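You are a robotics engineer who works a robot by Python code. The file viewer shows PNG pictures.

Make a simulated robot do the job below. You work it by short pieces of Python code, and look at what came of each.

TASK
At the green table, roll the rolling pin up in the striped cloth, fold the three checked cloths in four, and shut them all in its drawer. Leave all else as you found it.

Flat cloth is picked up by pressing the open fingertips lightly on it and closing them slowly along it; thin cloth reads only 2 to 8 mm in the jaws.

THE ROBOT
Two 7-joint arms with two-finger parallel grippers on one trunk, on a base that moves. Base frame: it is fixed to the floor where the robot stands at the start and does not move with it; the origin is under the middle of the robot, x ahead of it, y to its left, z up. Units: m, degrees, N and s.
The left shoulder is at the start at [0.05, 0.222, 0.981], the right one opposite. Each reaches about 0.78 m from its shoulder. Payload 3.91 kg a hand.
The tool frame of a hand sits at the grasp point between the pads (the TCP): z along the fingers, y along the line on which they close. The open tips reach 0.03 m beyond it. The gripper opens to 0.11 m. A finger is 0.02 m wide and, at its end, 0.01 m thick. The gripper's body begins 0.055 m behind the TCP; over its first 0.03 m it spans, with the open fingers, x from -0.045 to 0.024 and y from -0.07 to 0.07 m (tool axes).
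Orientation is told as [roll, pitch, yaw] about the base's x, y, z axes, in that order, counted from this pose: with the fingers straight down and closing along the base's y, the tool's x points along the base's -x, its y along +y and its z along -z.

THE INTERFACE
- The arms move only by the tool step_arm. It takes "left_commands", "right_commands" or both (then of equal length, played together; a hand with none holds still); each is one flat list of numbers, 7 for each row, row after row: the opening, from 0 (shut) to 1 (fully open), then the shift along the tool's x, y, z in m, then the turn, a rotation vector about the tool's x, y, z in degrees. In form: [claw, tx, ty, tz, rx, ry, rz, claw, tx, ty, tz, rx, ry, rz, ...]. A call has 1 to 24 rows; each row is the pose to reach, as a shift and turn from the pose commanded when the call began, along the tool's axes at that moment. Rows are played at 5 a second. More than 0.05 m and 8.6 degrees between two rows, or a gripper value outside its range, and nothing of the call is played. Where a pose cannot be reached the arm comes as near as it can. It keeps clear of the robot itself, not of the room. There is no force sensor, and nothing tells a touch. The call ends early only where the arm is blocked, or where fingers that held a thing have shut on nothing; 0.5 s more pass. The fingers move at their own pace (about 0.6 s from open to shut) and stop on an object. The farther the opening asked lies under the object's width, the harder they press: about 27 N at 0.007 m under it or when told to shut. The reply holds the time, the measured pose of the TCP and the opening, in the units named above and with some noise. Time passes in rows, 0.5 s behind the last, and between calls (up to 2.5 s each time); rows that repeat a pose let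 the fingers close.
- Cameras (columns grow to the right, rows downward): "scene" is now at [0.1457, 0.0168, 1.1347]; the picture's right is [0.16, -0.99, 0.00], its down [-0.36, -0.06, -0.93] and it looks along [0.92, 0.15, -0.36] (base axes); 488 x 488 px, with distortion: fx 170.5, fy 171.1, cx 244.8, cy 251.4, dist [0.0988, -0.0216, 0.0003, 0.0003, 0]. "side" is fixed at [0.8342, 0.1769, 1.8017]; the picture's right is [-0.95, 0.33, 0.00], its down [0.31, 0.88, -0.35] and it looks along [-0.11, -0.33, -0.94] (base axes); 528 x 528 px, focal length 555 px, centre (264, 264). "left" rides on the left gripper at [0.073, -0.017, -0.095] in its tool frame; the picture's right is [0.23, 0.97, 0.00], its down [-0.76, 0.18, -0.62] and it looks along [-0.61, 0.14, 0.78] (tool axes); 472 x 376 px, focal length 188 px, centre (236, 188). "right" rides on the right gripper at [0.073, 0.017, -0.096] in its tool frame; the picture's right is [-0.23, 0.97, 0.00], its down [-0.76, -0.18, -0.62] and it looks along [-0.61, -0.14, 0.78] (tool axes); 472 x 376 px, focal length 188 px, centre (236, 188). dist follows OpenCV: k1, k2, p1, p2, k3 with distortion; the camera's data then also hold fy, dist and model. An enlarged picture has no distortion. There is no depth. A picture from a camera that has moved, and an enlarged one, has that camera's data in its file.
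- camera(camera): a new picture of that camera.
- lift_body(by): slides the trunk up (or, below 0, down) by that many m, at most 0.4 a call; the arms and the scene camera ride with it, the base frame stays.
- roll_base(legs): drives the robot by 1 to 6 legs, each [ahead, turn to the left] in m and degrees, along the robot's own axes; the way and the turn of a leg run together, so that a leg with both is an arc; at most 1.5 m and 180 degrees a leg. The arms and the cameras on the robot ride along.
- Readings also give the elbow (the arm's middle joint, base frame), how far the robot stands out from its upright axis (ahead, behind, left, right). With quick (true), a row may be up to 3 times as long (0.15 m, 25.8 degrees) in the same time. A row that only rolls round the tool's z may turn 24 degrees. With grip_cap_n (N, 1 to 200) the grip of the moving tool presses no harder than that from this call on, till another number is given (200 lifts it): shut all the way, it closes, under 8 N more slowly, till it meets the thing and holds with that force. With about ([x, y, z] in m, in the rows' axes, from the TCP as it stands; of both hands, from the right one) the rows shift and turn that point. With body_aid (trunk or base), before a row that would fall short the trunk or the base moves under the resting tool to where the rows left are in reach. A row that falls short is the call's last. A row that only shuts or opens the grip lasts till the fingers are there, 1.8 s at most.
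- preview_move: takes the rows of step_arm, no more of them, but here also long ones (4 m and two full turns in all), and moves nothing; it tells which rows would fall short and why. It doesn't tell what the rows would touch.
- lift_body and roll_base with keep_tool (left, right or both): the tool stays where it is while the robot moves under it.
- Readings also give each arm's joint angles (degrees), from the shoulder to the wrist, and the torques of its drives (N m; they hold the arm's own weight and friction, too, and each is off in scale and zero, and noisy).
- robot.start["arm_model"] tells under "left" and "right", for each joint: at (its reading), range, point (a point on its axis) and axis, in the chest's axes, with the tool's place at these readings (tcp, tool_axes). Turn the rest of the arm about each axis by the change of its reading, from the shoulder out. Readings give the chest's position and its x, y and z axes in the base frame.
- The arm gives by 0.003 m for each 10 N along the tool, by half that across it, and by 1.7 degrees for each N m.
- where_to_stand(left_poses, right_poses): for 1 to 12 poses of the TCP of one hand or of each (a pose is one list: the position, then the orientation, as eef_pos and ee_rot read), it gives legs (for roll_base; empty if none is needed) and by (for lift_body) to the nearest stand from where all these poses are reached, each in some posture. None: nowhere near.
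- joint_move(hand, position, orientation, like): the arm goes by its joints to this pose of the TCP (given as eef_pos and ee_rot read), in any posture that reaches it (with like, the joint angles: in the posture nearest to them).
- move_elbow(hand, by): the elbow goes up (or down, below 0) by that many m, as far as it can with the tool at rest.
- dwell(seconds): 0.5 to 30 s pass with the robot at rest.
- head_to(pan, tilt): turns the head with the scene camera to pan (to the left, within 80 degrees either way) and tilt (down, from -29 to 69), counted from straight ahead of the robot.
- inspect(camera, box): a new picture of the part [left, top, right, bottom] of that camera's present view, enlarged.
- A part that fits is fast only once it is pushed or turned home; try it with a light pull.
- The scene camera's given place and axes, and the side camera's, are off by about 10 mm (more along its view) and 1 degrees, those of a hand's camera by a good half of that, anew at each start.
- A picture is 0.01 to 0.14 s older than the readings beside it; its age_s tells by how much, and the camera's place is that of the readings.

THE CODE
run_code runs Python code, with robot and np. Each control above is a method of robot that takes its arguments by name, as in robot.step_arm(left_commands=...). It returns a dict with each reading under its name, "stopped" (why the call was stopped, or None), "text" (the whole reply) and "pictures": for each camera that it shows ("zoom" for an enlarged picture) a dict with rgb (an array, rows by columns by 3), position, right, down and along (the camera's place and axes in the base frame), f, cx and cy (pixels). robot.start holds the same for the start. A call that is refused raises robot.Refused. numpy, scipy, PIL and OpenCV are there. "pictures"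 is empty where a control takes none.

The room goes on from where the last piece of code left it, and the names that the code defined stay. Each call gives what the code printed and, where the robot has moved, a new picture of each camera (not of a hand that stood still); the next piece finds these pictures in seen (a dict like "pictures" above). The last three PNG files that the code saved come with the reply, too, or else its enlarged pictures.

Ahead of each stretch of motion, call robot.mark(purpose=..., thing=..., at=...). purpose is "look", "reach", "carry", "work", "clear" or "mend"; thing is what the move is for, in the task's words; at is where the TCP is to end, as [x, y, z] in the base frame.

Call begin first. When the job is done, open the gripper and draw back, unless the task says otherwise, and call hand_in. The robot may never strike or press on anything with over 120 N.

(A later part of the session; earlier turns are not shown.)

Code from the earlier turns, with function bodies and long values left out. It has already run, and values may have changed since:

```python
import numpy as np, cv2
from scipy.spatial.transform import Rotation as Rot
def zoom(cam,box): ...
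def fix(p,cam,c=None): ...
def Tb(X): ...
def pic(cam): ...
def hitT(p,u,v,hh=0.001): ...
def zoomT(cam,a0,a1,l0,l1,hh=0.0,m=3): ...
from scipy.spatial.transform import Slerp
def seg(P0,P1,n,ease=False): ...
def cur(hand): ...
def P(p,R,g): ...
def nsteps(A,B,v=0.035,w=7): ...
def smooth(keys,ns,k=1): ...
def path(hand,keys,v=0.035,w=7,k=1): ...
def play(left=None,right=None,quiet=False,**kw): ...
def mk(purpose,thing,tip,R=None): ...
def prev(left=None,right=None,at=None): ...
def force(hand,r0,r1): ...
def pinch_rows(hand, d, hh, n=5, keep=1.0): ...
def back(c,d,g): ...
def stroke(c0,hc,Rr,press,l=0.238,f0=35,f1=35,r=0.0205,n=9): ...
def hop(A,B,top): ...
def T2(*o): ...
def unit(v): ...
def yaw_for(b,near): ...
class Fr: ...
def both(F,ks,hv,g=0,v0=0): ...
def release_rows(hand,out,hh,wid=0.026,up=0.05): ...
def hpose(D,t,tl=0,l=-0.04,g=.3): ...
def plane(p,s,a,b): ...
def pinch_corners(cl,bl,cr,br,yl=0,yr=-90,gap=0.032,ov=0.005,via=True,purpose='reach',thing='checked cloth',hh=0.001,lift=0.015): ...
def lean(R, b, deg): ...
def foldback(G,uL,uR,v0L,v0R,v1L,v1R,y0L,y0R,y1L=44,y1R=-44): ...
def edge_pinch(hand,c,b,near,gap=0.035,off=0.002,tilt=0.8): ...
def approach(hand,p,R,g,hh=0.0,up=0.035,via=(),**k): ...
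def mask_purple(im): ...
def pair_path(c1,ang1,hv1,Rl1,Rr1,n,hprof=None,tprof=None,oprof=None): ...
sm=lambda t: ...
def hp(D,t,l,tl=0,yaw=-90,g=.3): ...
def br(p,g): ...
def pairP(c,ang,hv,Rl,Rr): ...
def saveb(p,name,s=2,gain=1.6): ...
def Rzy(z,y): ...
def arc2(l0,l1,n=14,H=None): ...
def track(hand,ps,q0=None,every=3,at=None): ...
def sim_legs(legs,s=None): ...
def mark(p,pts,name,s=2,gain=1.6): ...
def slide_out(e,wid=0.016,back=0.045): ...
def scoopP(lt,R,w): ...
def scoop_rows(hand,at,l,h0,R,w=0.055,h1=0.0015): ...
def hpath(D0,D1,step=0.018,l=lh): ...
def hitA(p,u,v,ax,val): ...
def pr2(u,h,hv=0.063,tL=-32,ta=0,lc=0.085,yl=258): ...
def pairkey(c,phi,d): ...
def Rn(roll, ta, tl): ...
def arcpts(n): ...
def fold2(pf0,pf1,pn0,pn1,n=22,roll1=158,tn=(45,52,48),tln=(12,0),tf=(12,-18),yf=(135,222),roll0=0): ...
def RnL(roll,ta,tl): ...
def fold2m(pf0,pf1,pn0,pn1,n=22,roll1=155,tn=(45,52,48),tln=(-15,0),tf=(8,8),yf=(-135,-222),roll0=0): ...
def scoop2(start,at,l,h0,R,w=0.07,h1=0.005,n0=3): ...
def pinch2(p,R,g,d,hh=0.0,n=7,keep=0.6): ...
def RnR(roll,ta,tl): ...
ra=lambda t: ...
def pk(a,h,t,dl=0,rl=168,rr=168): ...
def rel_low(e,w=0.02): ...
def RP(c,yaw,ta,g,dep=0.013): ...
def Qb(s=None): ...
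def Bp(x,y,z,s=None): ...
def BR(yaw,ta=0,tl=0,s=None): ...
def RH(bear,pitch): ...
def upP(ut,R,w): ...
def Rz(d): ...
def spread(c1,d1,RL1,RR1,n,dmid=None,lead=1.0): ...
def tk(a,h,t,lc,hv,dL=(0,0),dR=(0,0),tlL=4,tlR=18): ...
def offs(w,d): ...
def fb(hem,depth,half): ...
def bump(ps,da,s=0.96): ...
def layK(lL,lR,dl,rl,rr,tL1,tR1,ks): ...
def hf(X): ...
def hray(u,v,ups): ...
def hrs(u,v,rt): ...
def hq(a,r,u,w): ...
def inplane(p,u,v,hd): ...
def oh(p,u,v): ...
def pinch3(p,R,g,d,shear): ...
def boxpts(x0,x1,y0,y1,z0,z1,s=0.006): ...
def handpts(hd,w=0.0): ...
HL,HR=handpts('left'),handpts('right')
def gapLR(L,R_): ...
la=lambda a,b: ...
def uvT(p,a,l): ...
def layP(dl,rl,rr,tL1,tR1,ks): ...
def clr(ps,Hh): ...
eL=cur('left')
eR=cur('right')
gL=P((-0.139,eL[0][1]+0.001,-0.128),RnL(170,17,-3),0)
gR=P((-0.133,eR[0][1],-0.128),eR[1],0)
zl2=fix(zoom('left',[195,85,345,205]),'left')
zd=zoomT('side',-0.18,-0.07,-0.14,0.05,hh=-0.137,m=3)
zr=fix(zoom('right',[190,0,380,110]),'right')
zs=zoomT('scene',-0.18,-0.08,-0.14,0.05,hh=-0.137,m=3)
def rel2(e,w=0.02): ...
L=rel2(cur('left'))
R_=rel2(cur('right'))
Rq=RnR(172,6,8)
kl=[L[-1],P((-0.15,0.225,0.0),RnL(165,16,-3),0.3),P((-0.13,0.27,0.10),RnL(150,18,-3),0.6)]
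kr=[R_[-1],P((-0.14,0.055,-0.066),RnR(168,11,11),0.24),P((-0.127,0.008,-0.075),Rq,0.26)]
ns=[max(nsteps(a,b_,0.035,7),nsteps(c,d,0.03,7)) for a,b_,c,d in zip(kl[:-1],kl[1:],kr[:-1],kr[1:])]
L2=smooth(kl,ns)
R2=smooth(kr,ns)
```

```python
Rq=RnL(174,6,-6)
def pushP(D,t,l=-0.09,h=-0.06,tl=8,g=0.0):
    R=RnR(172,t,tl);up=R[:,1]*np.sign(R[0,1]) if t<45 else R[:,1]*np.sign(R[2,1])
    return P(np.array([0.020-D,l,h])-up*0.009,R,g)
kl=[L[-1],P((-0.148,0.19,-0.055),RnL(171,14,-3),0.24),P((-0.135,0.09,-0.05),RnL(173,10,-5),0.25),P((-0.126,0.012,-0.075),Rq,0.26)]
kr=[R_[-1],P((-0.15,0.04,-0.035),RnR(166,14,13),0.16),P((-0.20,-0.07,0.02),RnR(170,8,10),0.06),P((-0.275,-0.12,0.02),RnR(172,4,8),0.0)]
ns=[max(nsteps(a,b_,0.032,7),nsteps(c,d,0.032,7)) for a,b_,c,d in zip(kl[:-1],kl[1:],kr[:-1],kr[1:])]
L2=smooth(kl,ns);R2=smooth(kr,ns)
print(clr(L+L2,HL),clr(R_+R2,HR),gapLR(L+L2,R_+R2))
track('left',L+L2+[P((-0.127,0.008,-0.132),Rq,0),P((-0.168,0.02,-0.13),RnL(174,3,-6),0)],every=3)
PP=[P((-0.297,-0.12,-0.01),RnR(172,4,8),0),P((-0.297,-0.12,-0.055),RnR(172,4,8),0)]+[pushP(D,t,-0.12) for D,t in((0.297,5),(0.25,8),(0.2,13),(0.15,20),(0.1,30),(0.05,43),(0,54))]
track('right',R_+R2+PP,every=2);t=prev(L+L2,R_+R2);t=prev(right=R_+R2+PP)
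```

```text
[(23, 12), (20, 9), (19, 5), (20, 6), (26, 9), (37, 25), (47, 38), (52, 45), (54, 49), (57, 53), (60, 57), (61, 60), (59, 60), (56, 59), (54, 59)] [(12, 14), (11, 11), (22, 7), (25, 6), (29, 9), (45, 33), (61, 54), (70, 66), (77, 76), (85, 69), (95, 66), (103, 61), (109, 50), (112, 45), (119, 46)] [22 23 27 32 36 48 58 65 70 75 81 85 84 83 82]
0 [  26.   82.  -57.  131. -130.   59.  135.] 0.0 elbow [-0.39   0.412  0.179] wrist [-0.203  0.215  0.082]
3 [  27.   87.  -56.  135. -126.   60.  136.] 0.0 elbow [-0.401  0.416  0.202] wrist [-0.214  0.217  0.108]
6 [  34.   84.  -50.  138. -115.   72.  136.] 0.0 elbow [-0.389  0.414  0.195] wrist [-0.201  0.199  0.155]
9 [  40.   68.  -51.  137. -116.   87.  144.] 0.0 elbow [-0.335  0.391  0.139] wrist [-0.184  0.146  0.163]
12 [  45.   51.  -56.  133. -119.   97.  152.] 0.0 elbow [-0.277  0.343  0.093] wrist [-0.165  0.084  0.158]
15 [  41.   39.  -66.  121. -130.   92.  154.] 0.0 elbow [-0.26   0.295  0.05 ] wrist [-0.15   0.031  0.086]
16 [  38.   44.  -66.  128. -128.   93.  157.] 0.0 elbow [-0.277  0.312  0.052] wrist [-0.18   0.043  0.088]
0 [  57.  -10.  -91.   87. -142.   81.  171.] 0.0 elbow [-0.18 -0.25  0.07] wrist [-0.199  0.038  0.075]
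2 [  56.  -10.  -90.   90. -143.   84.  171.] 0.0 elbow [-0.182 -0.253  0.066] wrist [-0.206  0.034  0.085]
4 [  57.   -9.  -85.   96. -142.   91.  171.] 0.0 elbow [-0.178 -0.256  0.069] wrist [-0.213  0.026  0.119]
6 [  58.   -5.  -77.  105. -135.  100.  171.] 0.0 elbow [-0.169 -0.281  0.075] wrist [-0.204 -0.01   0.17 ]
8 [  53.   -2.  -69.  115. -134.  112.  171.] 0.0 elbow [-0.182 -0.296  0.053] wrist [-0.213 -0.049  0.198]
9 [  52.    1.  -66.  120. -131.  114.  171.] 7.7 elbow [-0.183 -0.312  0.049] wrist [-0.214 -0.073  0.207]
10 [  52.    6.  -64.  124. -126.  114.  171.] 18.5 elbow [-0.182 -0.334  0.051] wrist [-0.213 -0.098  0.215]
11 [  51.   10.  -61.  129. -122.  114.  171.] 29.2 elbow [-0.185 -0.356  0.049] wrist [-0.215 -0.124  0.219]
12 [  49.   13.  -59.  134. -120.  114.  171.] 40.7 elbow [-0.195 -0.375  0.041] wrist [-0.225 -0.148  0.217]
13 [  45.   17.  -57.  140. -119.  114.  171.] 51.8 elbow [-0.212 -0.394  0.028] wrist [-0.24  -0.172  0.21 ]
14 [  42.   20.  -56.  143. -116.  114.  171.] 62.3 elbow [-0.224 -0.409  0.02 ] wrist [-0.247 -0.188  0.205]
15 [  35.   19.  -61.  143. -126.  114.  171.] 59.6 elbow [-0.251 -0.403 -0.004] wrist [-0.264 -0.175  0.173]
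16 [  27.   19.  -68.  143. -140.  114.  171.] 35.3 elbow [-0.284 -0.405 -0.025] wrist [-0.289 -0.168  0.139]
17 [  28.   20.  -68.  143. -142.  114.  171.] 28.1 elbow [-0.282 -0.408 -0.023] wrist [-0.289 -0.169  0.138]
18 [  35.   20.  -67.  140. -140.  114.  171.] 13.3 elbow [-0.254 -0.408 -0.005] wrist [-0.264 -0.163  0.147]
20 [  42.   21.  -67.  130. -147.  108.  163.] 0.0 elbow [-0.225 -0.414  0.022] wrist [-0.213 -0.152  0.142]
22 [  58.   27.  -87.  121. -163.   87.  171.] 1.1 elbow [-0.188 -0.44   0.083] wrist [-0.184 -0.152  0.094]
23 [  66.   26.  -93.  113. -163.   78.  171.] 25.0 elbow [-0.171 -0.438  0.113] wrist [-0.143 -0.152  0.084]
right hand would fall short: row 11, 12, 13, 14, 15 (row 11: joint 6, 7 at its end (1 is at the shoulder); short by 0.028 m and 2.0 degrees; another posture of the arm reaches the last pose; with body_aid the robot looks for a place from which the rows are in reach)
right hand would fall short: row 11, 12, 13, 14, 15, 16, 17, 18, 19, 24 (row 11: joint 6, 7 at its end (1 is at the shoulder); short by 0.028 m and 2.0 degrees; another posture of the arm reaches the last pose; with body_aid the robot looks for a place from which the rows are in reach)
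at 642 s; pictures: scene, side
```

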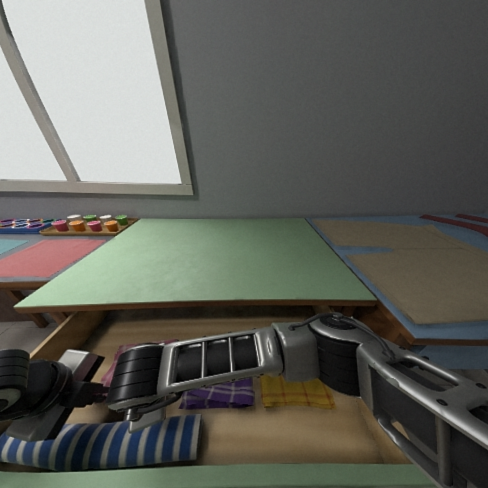

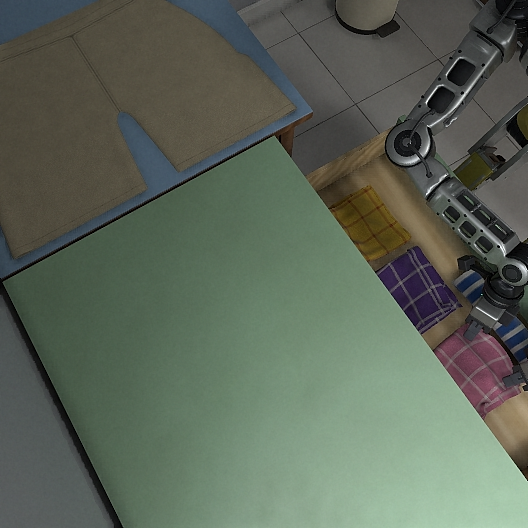

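```python
def pushP(D,t,l=-0.09,h=-0.06,tl=8,g=0.0,roll=90):
    R=RnR(roll,t,tl);up=np.array([np.cos(np.radians(t)),0,np.sin(np.radians(t))])
    return P(np.array([0.020-D,l,h])-up*0.010,R,g)
for lp,tl0 in((-0.06,10),(-0.12,14)):
    kr=[R_[-1],P((-0.15,0.04,-0.035),RnR(152,14,13),0.16),P((-0.19,-0.05,0.02),RnR(122,8,13),0.06),P((-0.26,lp-0.02,0.025),RnR(92,2,tl0),0.0)]
    R2=smooth(kr,[2,4,4])
    PP=[P((-0.297,lp,-0.01),RnR(90,0,tl0),0),P((-0.297,lp,-0.055),RnR(90,0,tl0),0)]+[pushP(D,t,lp,tl=tl0) for D,t in((0.297,0),(0.25,5),(0.2,11),(0.15,19),(0.1,29),(0.05,41),(0,50))]
    print(lp);track('right',R_+R2+PP,every=3);t=prev(right=R_+R2+PP)
```

```text
-0.06
0 [  57.  -10.  -91.   87. -142.   81.  171.] 0.0 elbow [-0.18 -0.25  0.07] wrist [-0.199  0.038  0.075]
3 [  56.   -9.  -88.   93. -143.   87.  171.] 0.0 elbow [-0.181 -0.255  0.067] wrist [-0.21  0.03  0.1 ]
6 [  63.   -4.  -80.  105. -131.   97.  160.] 0.0 elbow [-0.159 -0.285  0.094] wrist [-0.204 -0.01   0.17 ]
9 [  68.    7.  -75.  121. -117.  101.  144.] 0.0 elbow [-0.146 -0.34   0.117] wrist [-0.215 -0.078  0.217]
12 [  70.   10.  -73.  131. -107.  104.  130.] 0.0 elbow [-0.143 -0.359  0.129] wrist [-0.243 -0.11   0.237]
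15 [  66.    4.  -82.  135. -109.  102.  126.] 0.0 elbow [-0.148 -0.326  0.11 ] wrist [-0.297 -0.098  0.207]
18 [  66.   11.  -89.  129. -120.   94.  114.] 0.0 elbow [-0.153 -0.362  0.105] wrist [-0.259 -0.098  0.155]
21 [  72.   15.  -95.  118. -140.   86.  102.] 0.0 elbow [-0.145 -0.382  0.136] wrist [-0.194 -0.098  0.125]
23 [  73.   15. -103.  106. -163.   77.  103.] 0.0 elbow [-0.144 -0.379  0.136] wrist [-0.153 -0.098  0.071]
every row is in reach
-0.12
0 [  57.  -10.  -91.   87. -142.   81.  171.] 0.0 elbow [-0.18 -0.25  0.07] wrist [-0.199  0.038  0.075]
3 [  56.   -9.  -88.   93. -143.   87.  171.] 0.0 elbow [-0.181 -0.255  0.067] wrist [-0.21  0.03  0.1 ]
6 [  63.   -4.  -80.  105. -131.   97.  160.] 0.0 elbow [-0.159 -0.285  0.094] wrist [-0.204 -0.01   0.17 ]
9 [  68.    7.  -75.  121. -117.  101.  144.] 0.0 elbow [-0.146 -0.34   0.117] wrist [-0.215 -0.078  0.217]
12 [  68.   18.  -71.  137. -107.  102.  128.] 0.0 elbow [-0.152 -0.398  0.125] wrist [-0.244 -0.148  0.235]
14 [ 83.  28. -81. 143. -93.  87. 116.] 14.8 elbow [-0.153 -0.448  0.197] wrist [-0.252 -0.18   0.241]
15 [  77.   19.  -87.  143. -103.   88.  122.] 19.2 elbow [-0.143 -0.404  0.16 ] wrist [-0.28  -0.153  0.204]
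16 [  57.   22.  -86.  143. -120.   96.  114.] 12.2 elbow [-0.184 -0.418  0.074] wrist [-0.286 -0.161  0.157]
17 [  52.   24.  -82.  143. -123.   99.  110.] 6.3 elbow [-0.2   -0.427  0.057] wrist [-0.281 -0.167  0.152]
18 [  55.   28.  -81.  141. -126.   96.  104.] 0.0 elbow [-0.198 -0.444  0.071] wrist [-0.259 -0.173  0.152]
21 [  60.   31.  -84.  128. -146.   84.   90.] 0.0 elbow [-0.192 -0.461  0.095] wrist [-0.192 -0.173  0.122]
23 [  96.   18. -130.  115. -163.   62.  127.] 0.0 elbow [-0.136 -0.403  0.244] wrist [-0.15  -0.173  0.069]
right hand would fall short: row 15, 16, 17, 18 (row 15: joint 4 at its end (1 is at the shoulder); short by 0.019 m and 5.0 degrees; another posture of the arm reaches the last pose; with body_aid the robot looks for a place from which the rows are in reach)
at 642 s; pictures: scene, side
```

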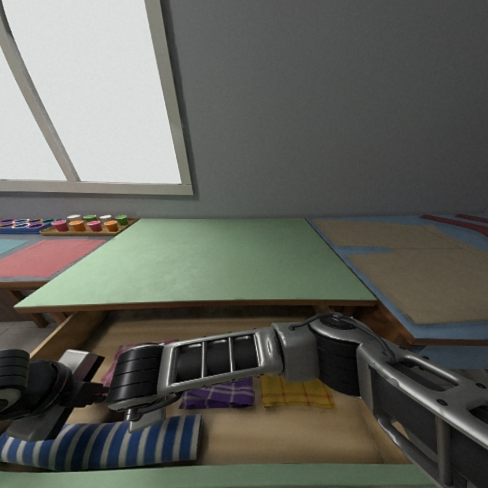

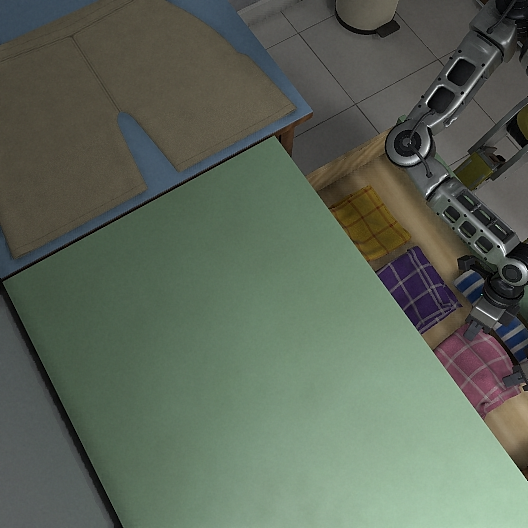

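```python
Rq=RnR(148,6,9)
kl=[L[-1],P((-0.15,0.225,0.0),RnL(165,16,-3),0.45),P((-0.13,0.29,0.11),RnL(150,18,-3),1.0)]
kr=[R_[-1],P((-0.14,0.055,-0.066),RnR(158,11,12),0.24),P((-0.126,0.008,-0.08),Rq,0.26)]
ns=[3,4]
L2=smooth(kl,ns);R2=smooth(kr,ns)
print(clr(L+L2,HL),clr(R_+R2,HR),gapLR(L+L2,R_+R2))
track('right',R_+R2+[P((-0.127,0.008,-0.132),Rq,0),P((-0.168,0.02,-0.13),RnR(160,3,9),0)],every=3);t=prev(L+L2,R_+R2)
if 'every row' in t:
    mk('clear','pink checked cloth',L2[-1][0],L2[-1][1])
    r70=play(L+L2,R_+R2);print(Tb(r70['right_elbow']))
    zr=fix(zoom('right',[140,40,340,200]),'right');saveb(zr,'zr.png',2,2.2)
    zd=zoomT('side',-0.19,-0.05,-0.05,0.25,hh=-0.135,m=3);saveb(zd,'zd.png',2,1.7)
    zl=pic('left');saveb(zl,'zl.png',2,1.3)
```

```text
[(23, 12), (20, 9), (19, 5), (20, 6), (26, 9), (46, 34), (70, 61), (95, 89), (122, 112), (149, 131), (177, 152), (204, 175)] [(12, 14), (11, 11), (22, 7), (25, 6), (29, 9), (35, 18), (40, 28), (45, 36), (46, 39), (47, 41), (48, 44), (49, 47)] [ 22  23  27  32  36  48  62  82 108 139 173 206]
0 [  57.  -10.  -91.   87. -142.   81.  171.] 0.0 elbow [-0.18 -0.25  0.07] wrist [-0.199  0.038  0.075]
3 [  56.   -9.  -88.   93. -143.   87.  171.] 0.0 elbow [-0.181 -0.255  0.067] wrist [-0.21  0.03  0.1 ]
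6 [  59.   -7.  -82.   97. -135.   93.  165.] 0.0 elbow [-0.171 -0.267  0.078] wrist [-0.192  0.015  0.137]
9 [  60.   -2.  -80.   97. -128.   93.  155.] 0.0 elbow [-0.163 -0.292  0.083] wrist [-0.165 -0.009  0.141]
12 [  57.    2.  -84.   94. -129.   87.  146.] 0.0 elbow [-0.173 -0.313  0.064] wrist [-0.15  -0.026  0.084]
13 [  53.   -1.  -83.   97. -130.   91.  161.] 0.0 elbow [-0.185 -0.3    0.047] wrist [-0.179 -0.014  0.087]
every row is in reach
left tip [-0.1301  0.2896  0.1093] err mm [-0.1 -0.4 -0.7] deg 0.2 w 0.1098 q [ 50 104 -36 126 -79  79  86] tq [3.32, 7.84, 4.99, -1.58, -0.17, -0.44, -0.06]
right tip [-0.1253  0.0076 -0.0798] err mm [ 0.7 -0.4  0.2] deg 0.3 w 0.0269 q [  63    2  -82   98 -123   91  149] tq [11.77, -3.18, 5.51, 2.33, -0.07, -0.12, 0.06]
t 645.4 stopped None chest [0.0639, -0.1901, 1.0452]
[-0.1555 -0.3123  0.094 ]
at 645 s; pictures: scene, right, left, side, zr.png, zd.png, zl.png
```

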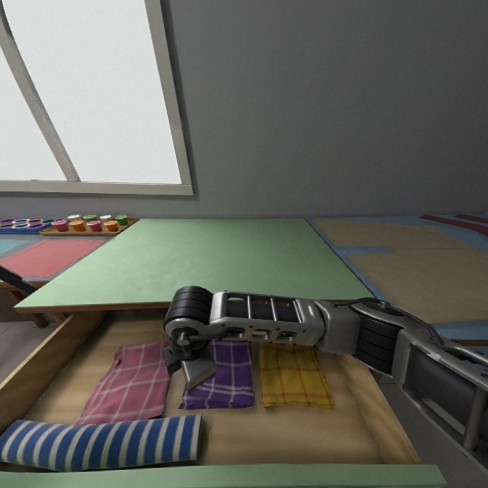

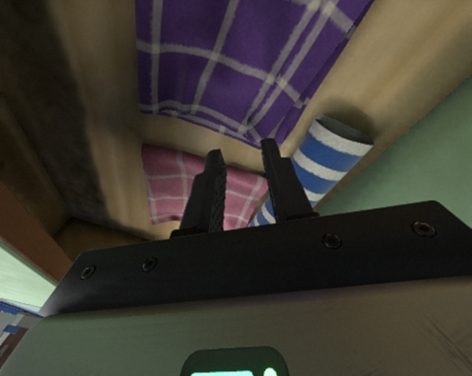

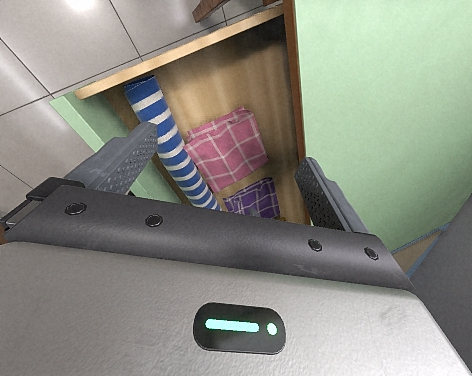

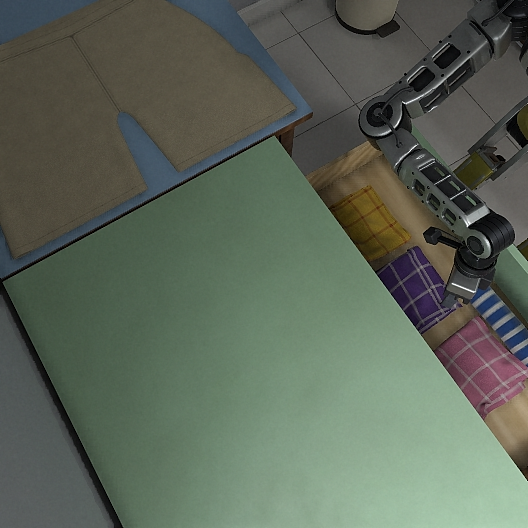

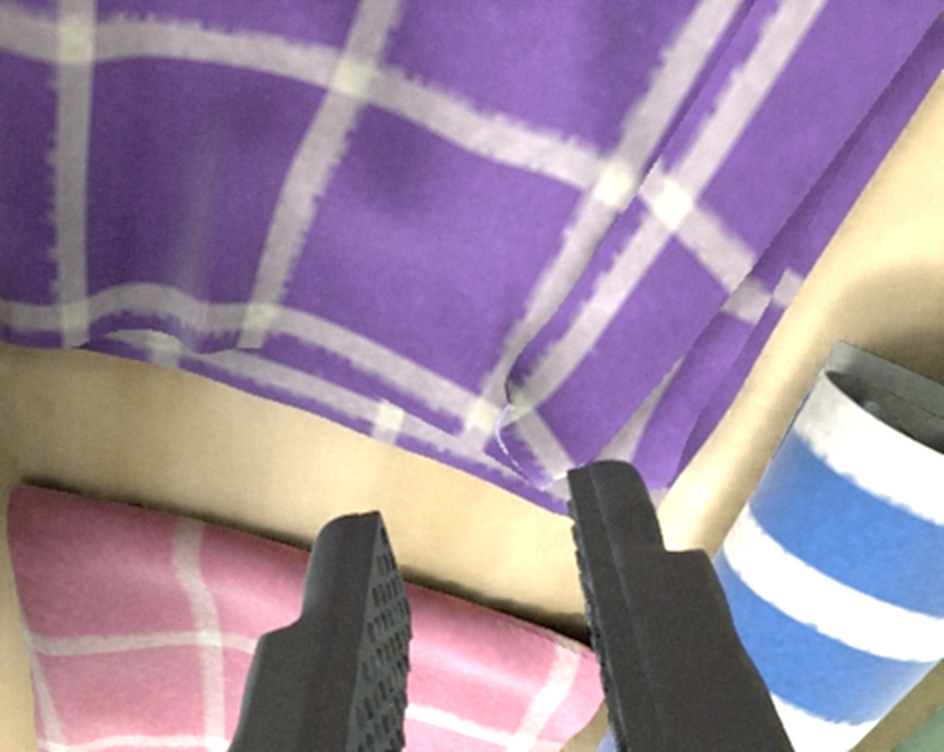

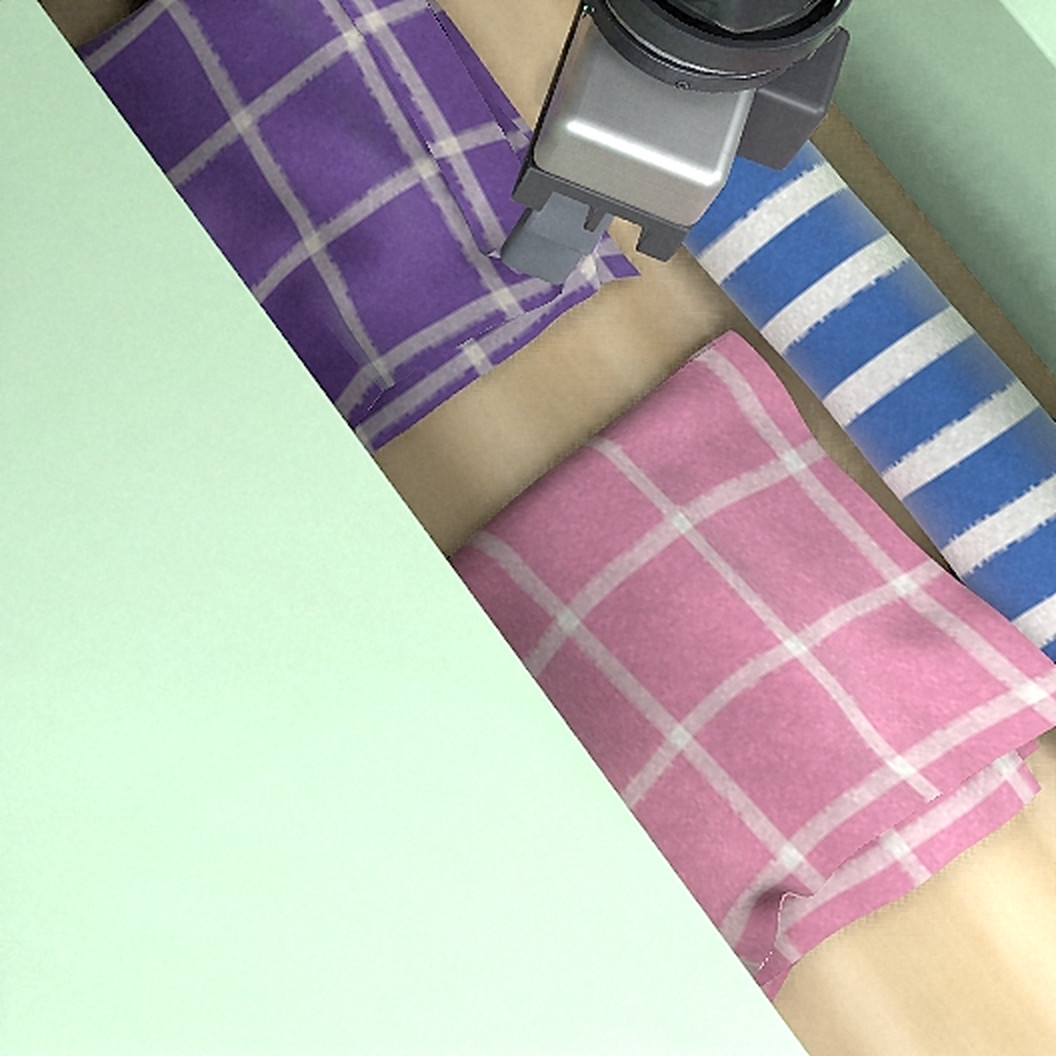

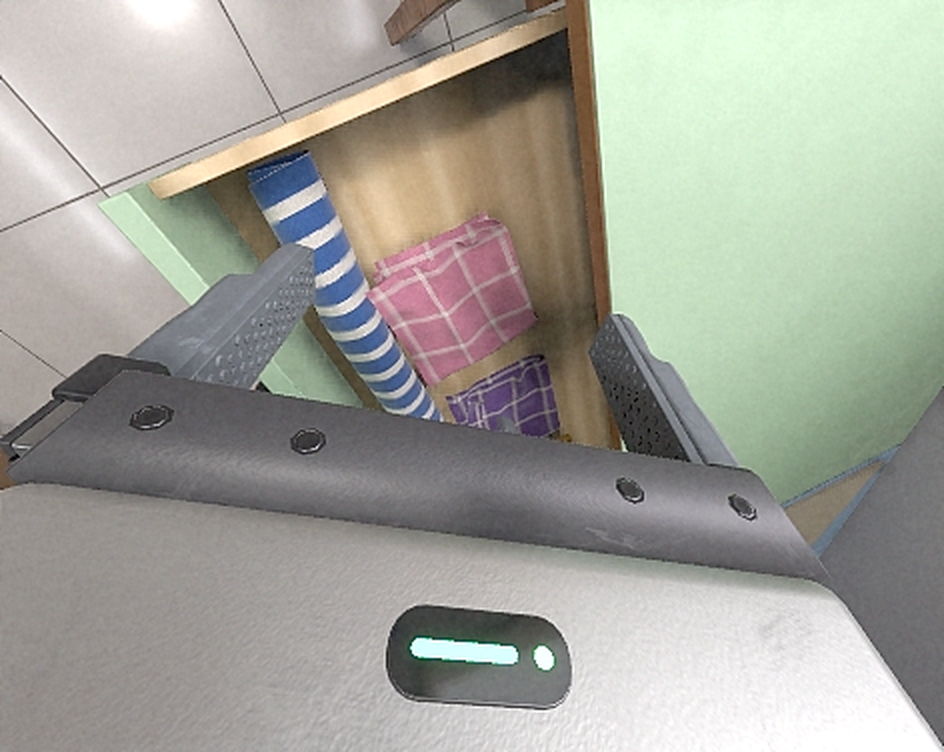

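```python
zl=fix(zoom('left',[175,100,275,180]),'left');saveb(zl,'zl.png',2,1.2)
zl2=fix(zoom('left',[215,170,285,226]),'left');saveb(zl2,'zl2.png',2,1.5)
zr2=fix(zoom('right',[220,100,290,156]),'right');saveb(zr2,'zr2.png',2,2.2)
```

```text
at 645 s; pictures: zl.png, zl2.png, zr2.png
```

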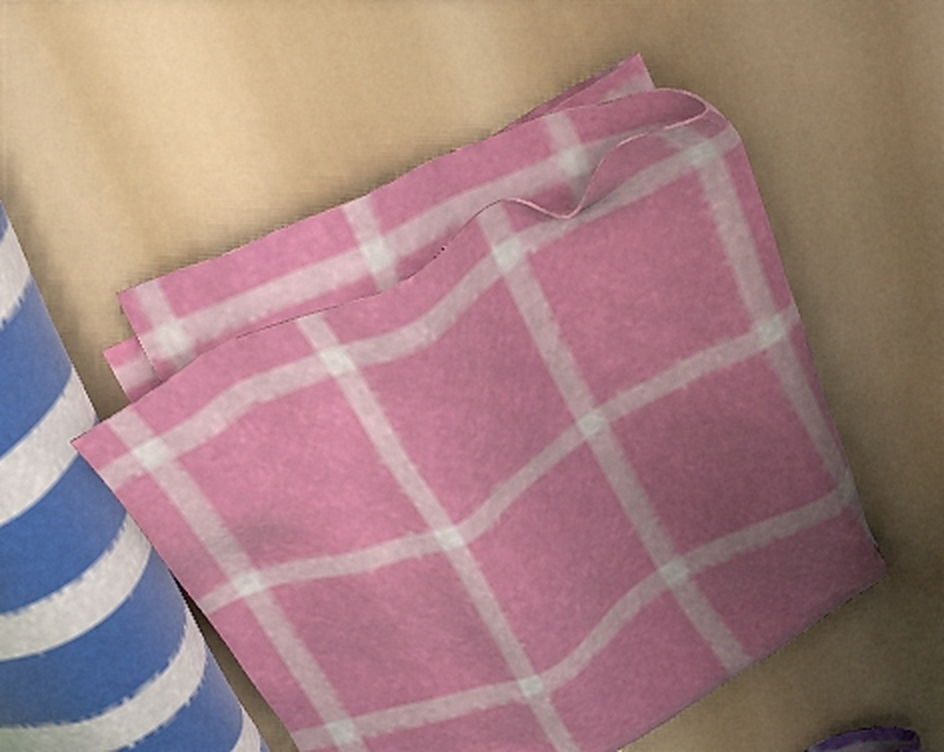

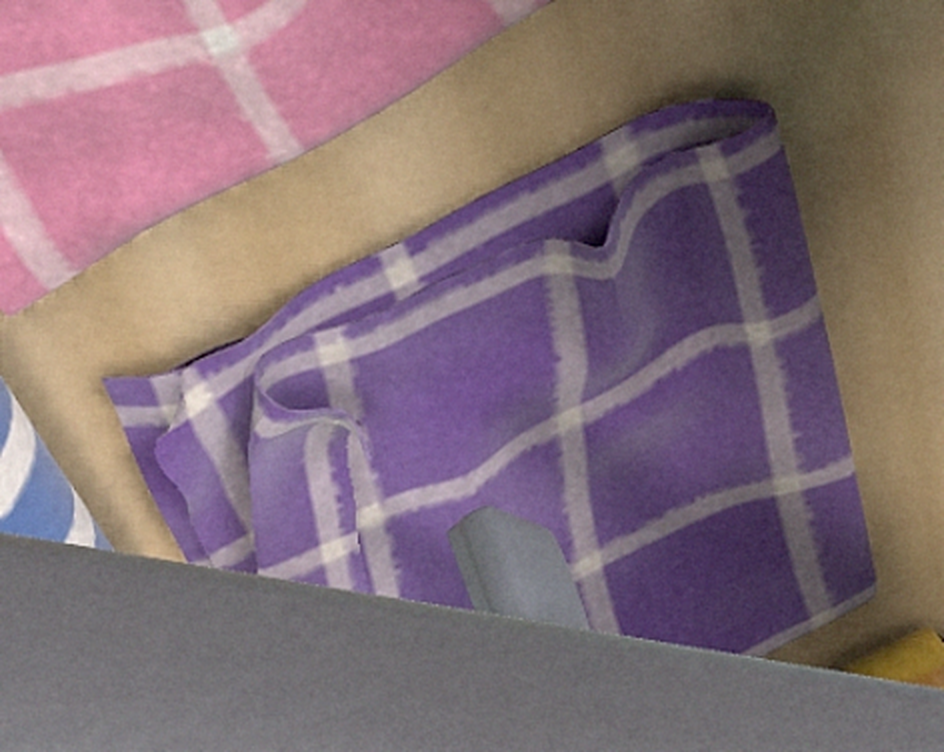

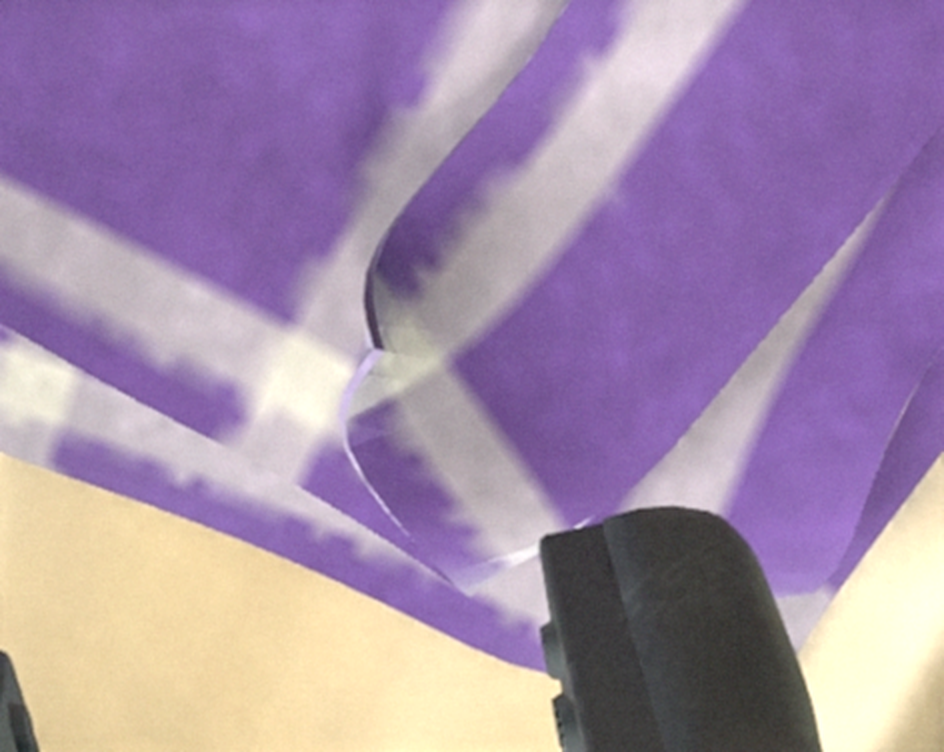

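```python
print('tip',[np.round(hitT(zr2,378/2,350/2,h_),4) for h_ in(-0.13,-0.12,-0.11)])
print(T2((zr2,2,378,350),(zl2,2,350,462)))
print('cross',T2((zr2,2,405,362),(zl2,2,325,432)))
print('side edge',T2((zr2,2,345,420),(zl2,2,335,410)),'crease end',T2((zr2,2,470,592),(zl2,2,258,372)))
print('hem cross2',T2((zr,2,668,205),(zl2,2,335,553)),'L4 cross',T2((zr,2,615,186),(zl2,2,370,515)),T2((zr2,2,300,375),(zl2,2,333,355)))
print('L1 corner',hitT(zl2,104/2,378/2,-0.143),'L3',hitT(zl2,160/2,440/2,-0.135))
```

```text
tip [array([-0.1238,  0.0095, -0.13  ]), array([-0.123 ,  0.0044, -0.12  ]), array([-0.1222, -0.0007, -0.11  ])]
(array([-0.126 ,  0.0054, -0.1222]), [0.0029, 0.0029])
cross (array([-0.1283,  0.009 , -0.1292]), [0.0025, 0.0025])
side edge (array([-0.1254,  0.0142, -0.1282]), [0.0019, 0.0019]) crease end (array([-0.1378,  0.0268, -0.1339]), [0.0002, 0.0002])
hem cross2 (array([-0.1375, -0.0317, -0.1368]), [0.0014, 0.0014]) L4 cross (array([-0.1277, -0.03  , -0.1407]), [0.0009, 0.0009]) (array([-0.1214,  0.0181, -0.1389]), [0.0014, 0.0014])
L1 corner [-0.1661  0.0345 -0.143 ] L3 [-0.1614  0.0204 -0.135 ]
at 645 s; pictures: none, as the robot has not moved
```

```python
Rq=RnR(161,2,7);yq=Rq[:,1]*np.sign(Rq[0,1]);print(yq)
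c0=np.array([-0.1205,0.0075,-0.1345])
R_=path('right',[P(c0+[0,0,0.02],Rq,0.024/0.11),P(c0,Rq,0.024/0.11)],v=0.016)
c1=c0-yq*[1,1,0]*0.0075
R_+=[P(c0-yq*[1,1,0]*0.003,Rq,0.018/0.11),P(c0-yq*[1,1,0]*0.005,Rq,0.0125/0.11),P(c1,Rq,0),P(c1,Rq,0)]
print(clr(R_,HR));t=prev(right=R_)
if 'every row' in t:
    mk('mend','purple checked cloth',c1,Rq)
    r71=play(right=R_);print(Tb(r71['right_elbow']),force('right',r70,r71))
    zr2=fix(zoom('right',[180,90,310,194]),'right');saveb(zr2,'zr2.png',2,2.4)
    zl2=fix(zoom('left',[215,170,285,226]),'left');saveb(zl2,'zl2.png',2,1.5)
```

```text
[0.9436 0.3231 0.0727]
[(47, 47), (46, 50), (46, 54), (46, 54), (37, 53), (37, 51), (36, 49), (35, 46), (35, 46)]
every row is in reach
left tip [-0.1302  0.2898  0.1094] err mm [-0.2 -0.2 -0.6] deg 0.2 w 0.1098 q [ 50 104 -36 126 -79  79  86] tq [3.73, 8.38, 4.71, -1.45, -0.12, -0.45, -0.08]
right tip [-0.1263  0.0047 -0.1349] err mm [ 1.2 -0.3 -0.4] deg 0.3 w 0.0014 q [  57    1  -83   90 -125   89  156] tq [11.28, -2.83, 4.89, 2.95, 0.03, -0.06, 0.08]
t 647.3 stopped None chest [0.0638, -0.1901, 1.0452]
[-0.1717 -0.3066  0.067 ] [ 1.6921  1.4919 -0.2986]
at 647 s; pictures: scene, right, side, zr2.png, zl2.png
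```

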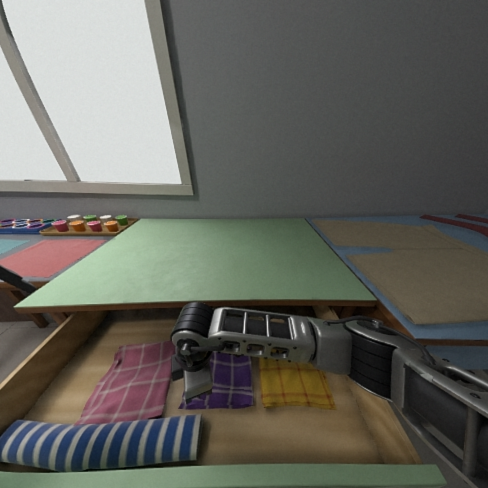

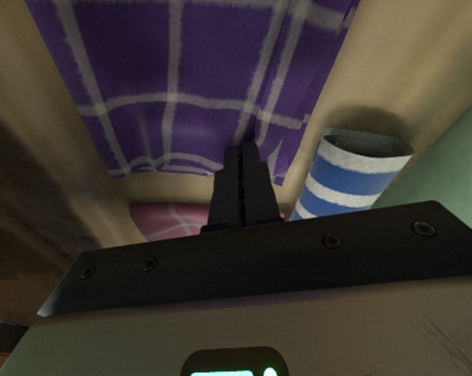

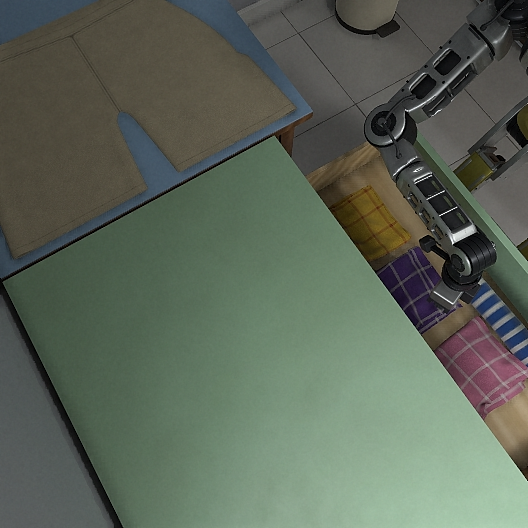

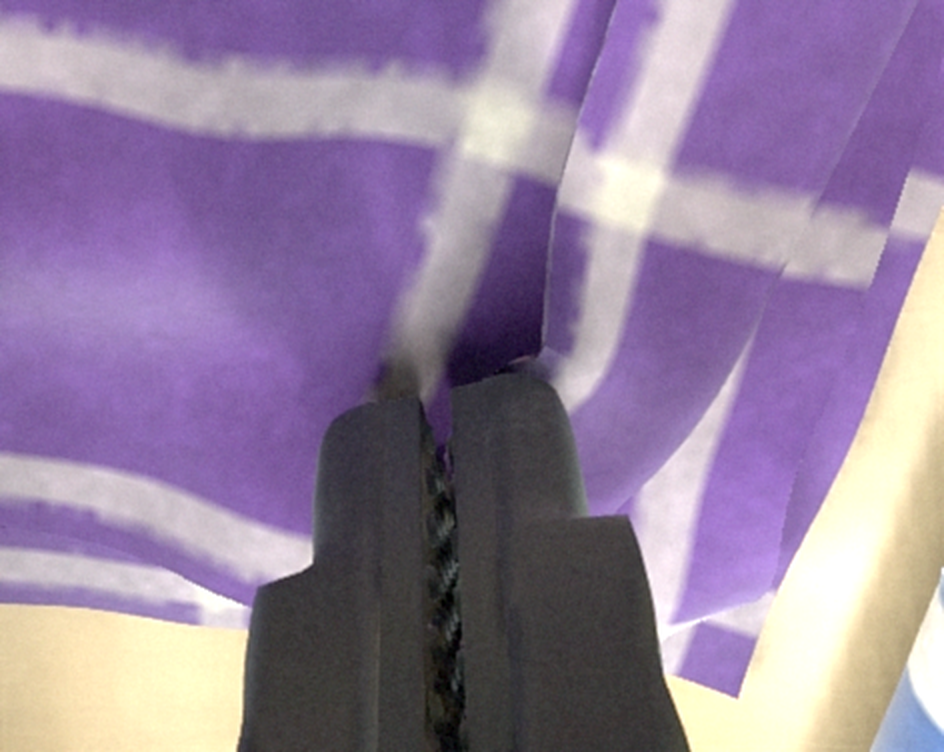

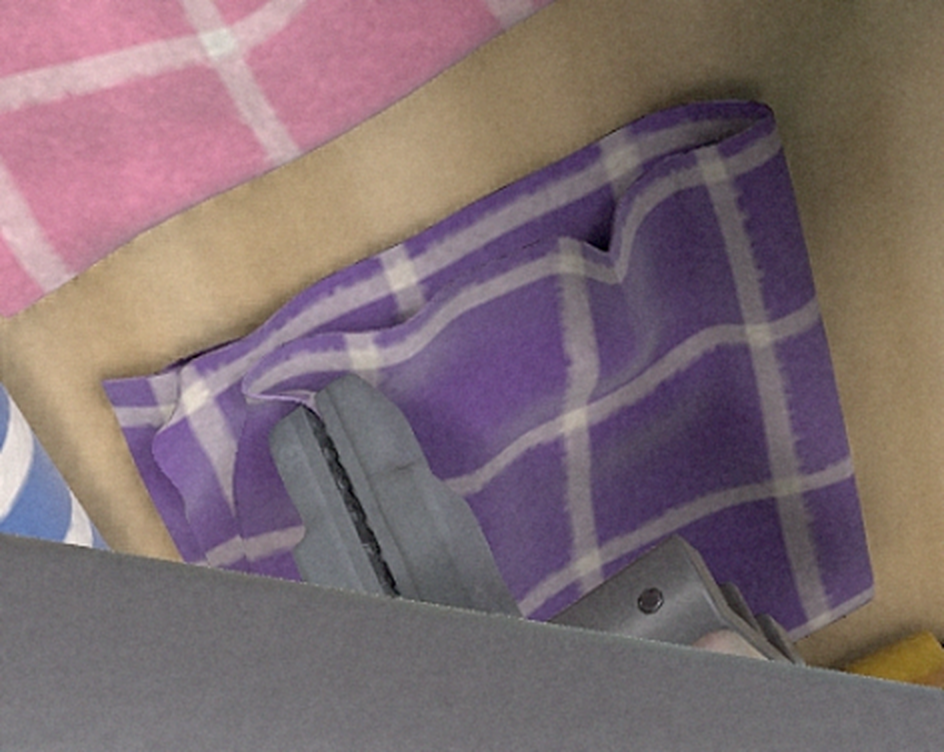

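```python
Rq2=RnR(161,-3,7)
ks=[(-0.130,0.006,-0.127),(-0.138,0.009,-0.119),(-0.148,0.014,-0.117),(-0.157,0.019,-0.122),(-0.162,0.022,-0.129)]
sl_=Slerp([0,1],Rot.from_matrix([Rq,Rq2]))
R_=[P(k,sl_((i+1)/5).as_matrix(),0) for i,k in enumerate(ks)]
print(clr(R_,HR));track('right',R_,every=4);t=prev(right=R_)
if 'every row' in t:
    r72=play(right=R_);print(Tb(r72['right_elbow']))
    zr2=fix(zoom('right',[120,20,340,196]),'right');saveb(zr2,'zr2.png',2,2.2)
    zl2=fix(zoom('left',[210,165,285,225]),'left');saveb(zl2,'zl2.png',2,1.5)
```

```text
[(37, 46), (29, 40), (19, 31), (10, 24), (5, 20)]
0 [  57.    1.  -82.   91. -123.   90.  157.] 0.0 elbow [-0.171 -0.306  0.069] wrist [-0.134 -0.021  0.091]
4 [  55.   -2.  -82.   90. -122.   91.  159.] 0.0 elbow [-0.177 -0.291  0.061] wrist [-0.151 -0.005  0.089]
every row is in reach
left tip [-0.1302  0.2897  0.1094] err mm [-0.2 -0.3 -0.6] deg 0.2 w 0.1098 q [ 50 104 -36 126 -79  79  86] tq [3.58, 8.42, 4.74, -1.24, -0.11, -0.47, -0.11]
right tip [-0.161   0.0214 -0.1295] err mm [ 1.  -0.6 -0.5] deg 0.4 w 0.0014 q [  56   -2  -82   90 -122   91  159] tq [10.93, -3.49, 5.07, 3.3, 0.13, -0.07, 0.1]
t 648.8 stopped None chest [0.0639, -0.1902, 1.0452]
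[-0.1773 -0.2909  0.062 ]
at 649 s; pictures: scene, right, side, zr2.png, zl2.png
```

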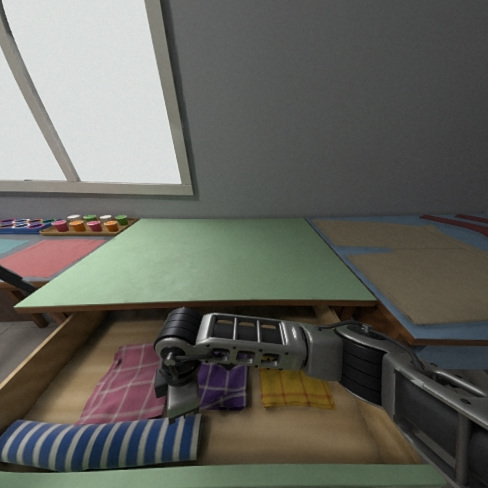

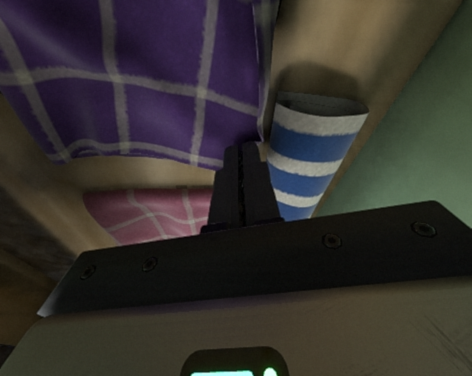

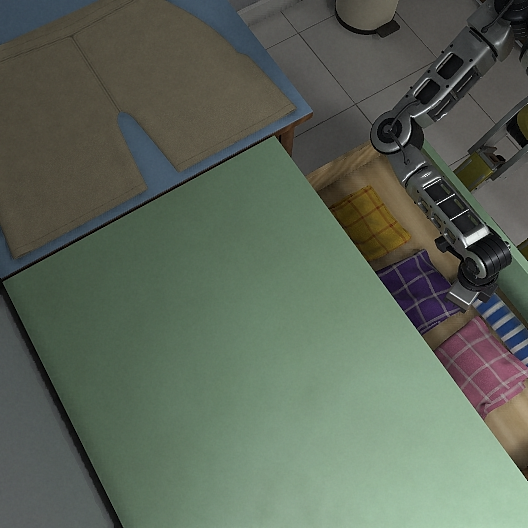

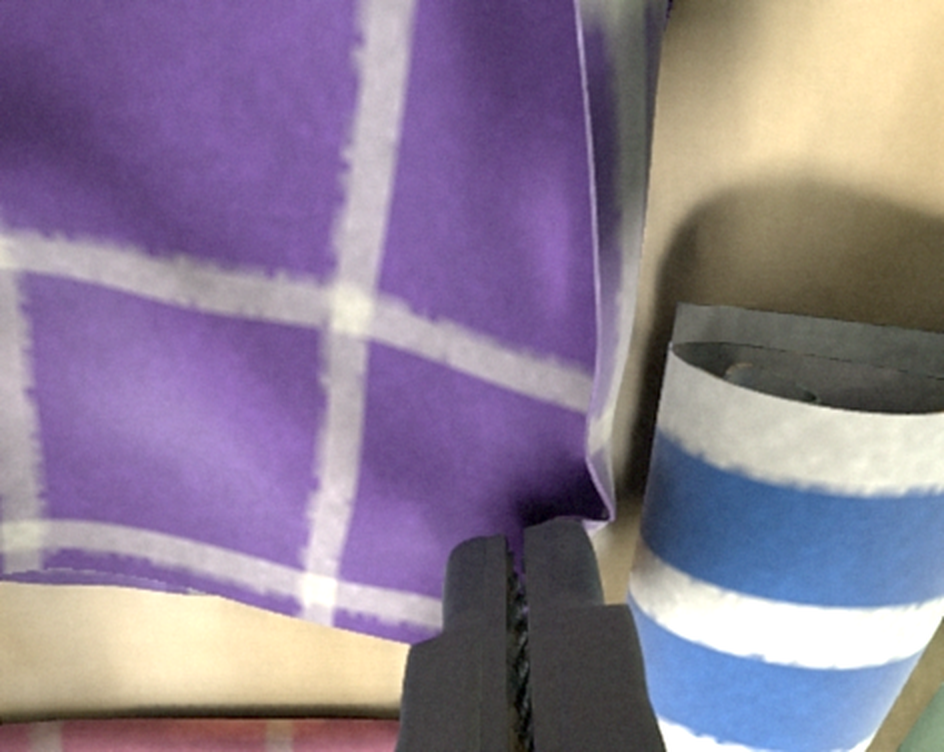

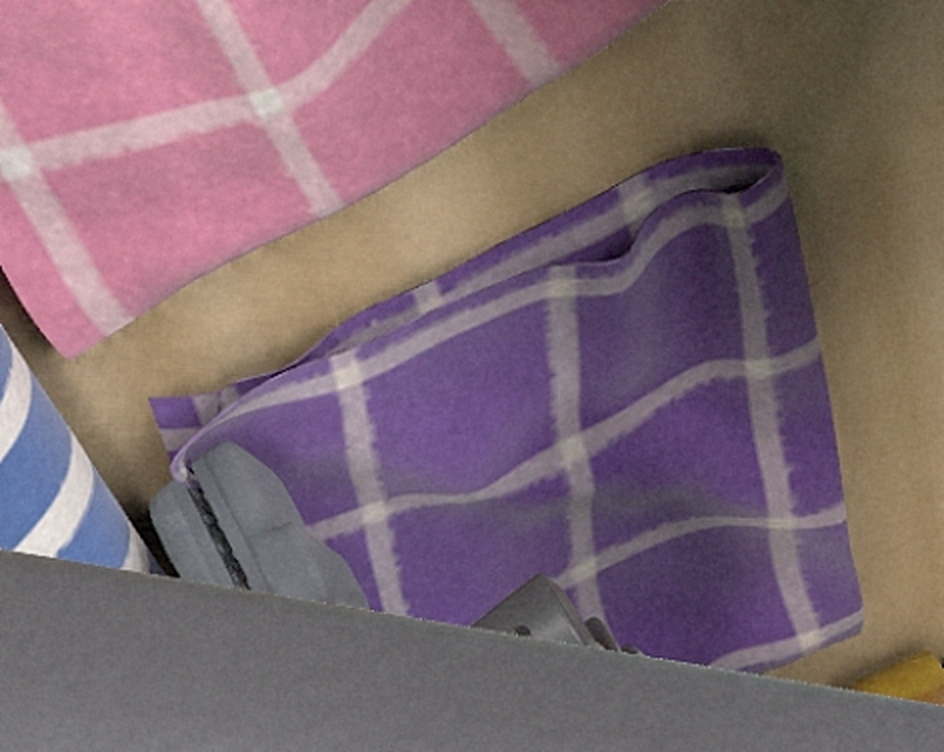

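```python
zd=zoomT('side',-0.19,-0.07,-0.14,0.05,hh=-0.137,m=3);saveb(zd,'zd.png',2,2.0)
zs=zoomT('scene',-0.19,-0.08,-0.14,0.05,hh=-0.137,m=3);saveb(zs,'zs.png',2,2.0)
```

```text
at 649 s; pictures: zd.png, zs.png
```

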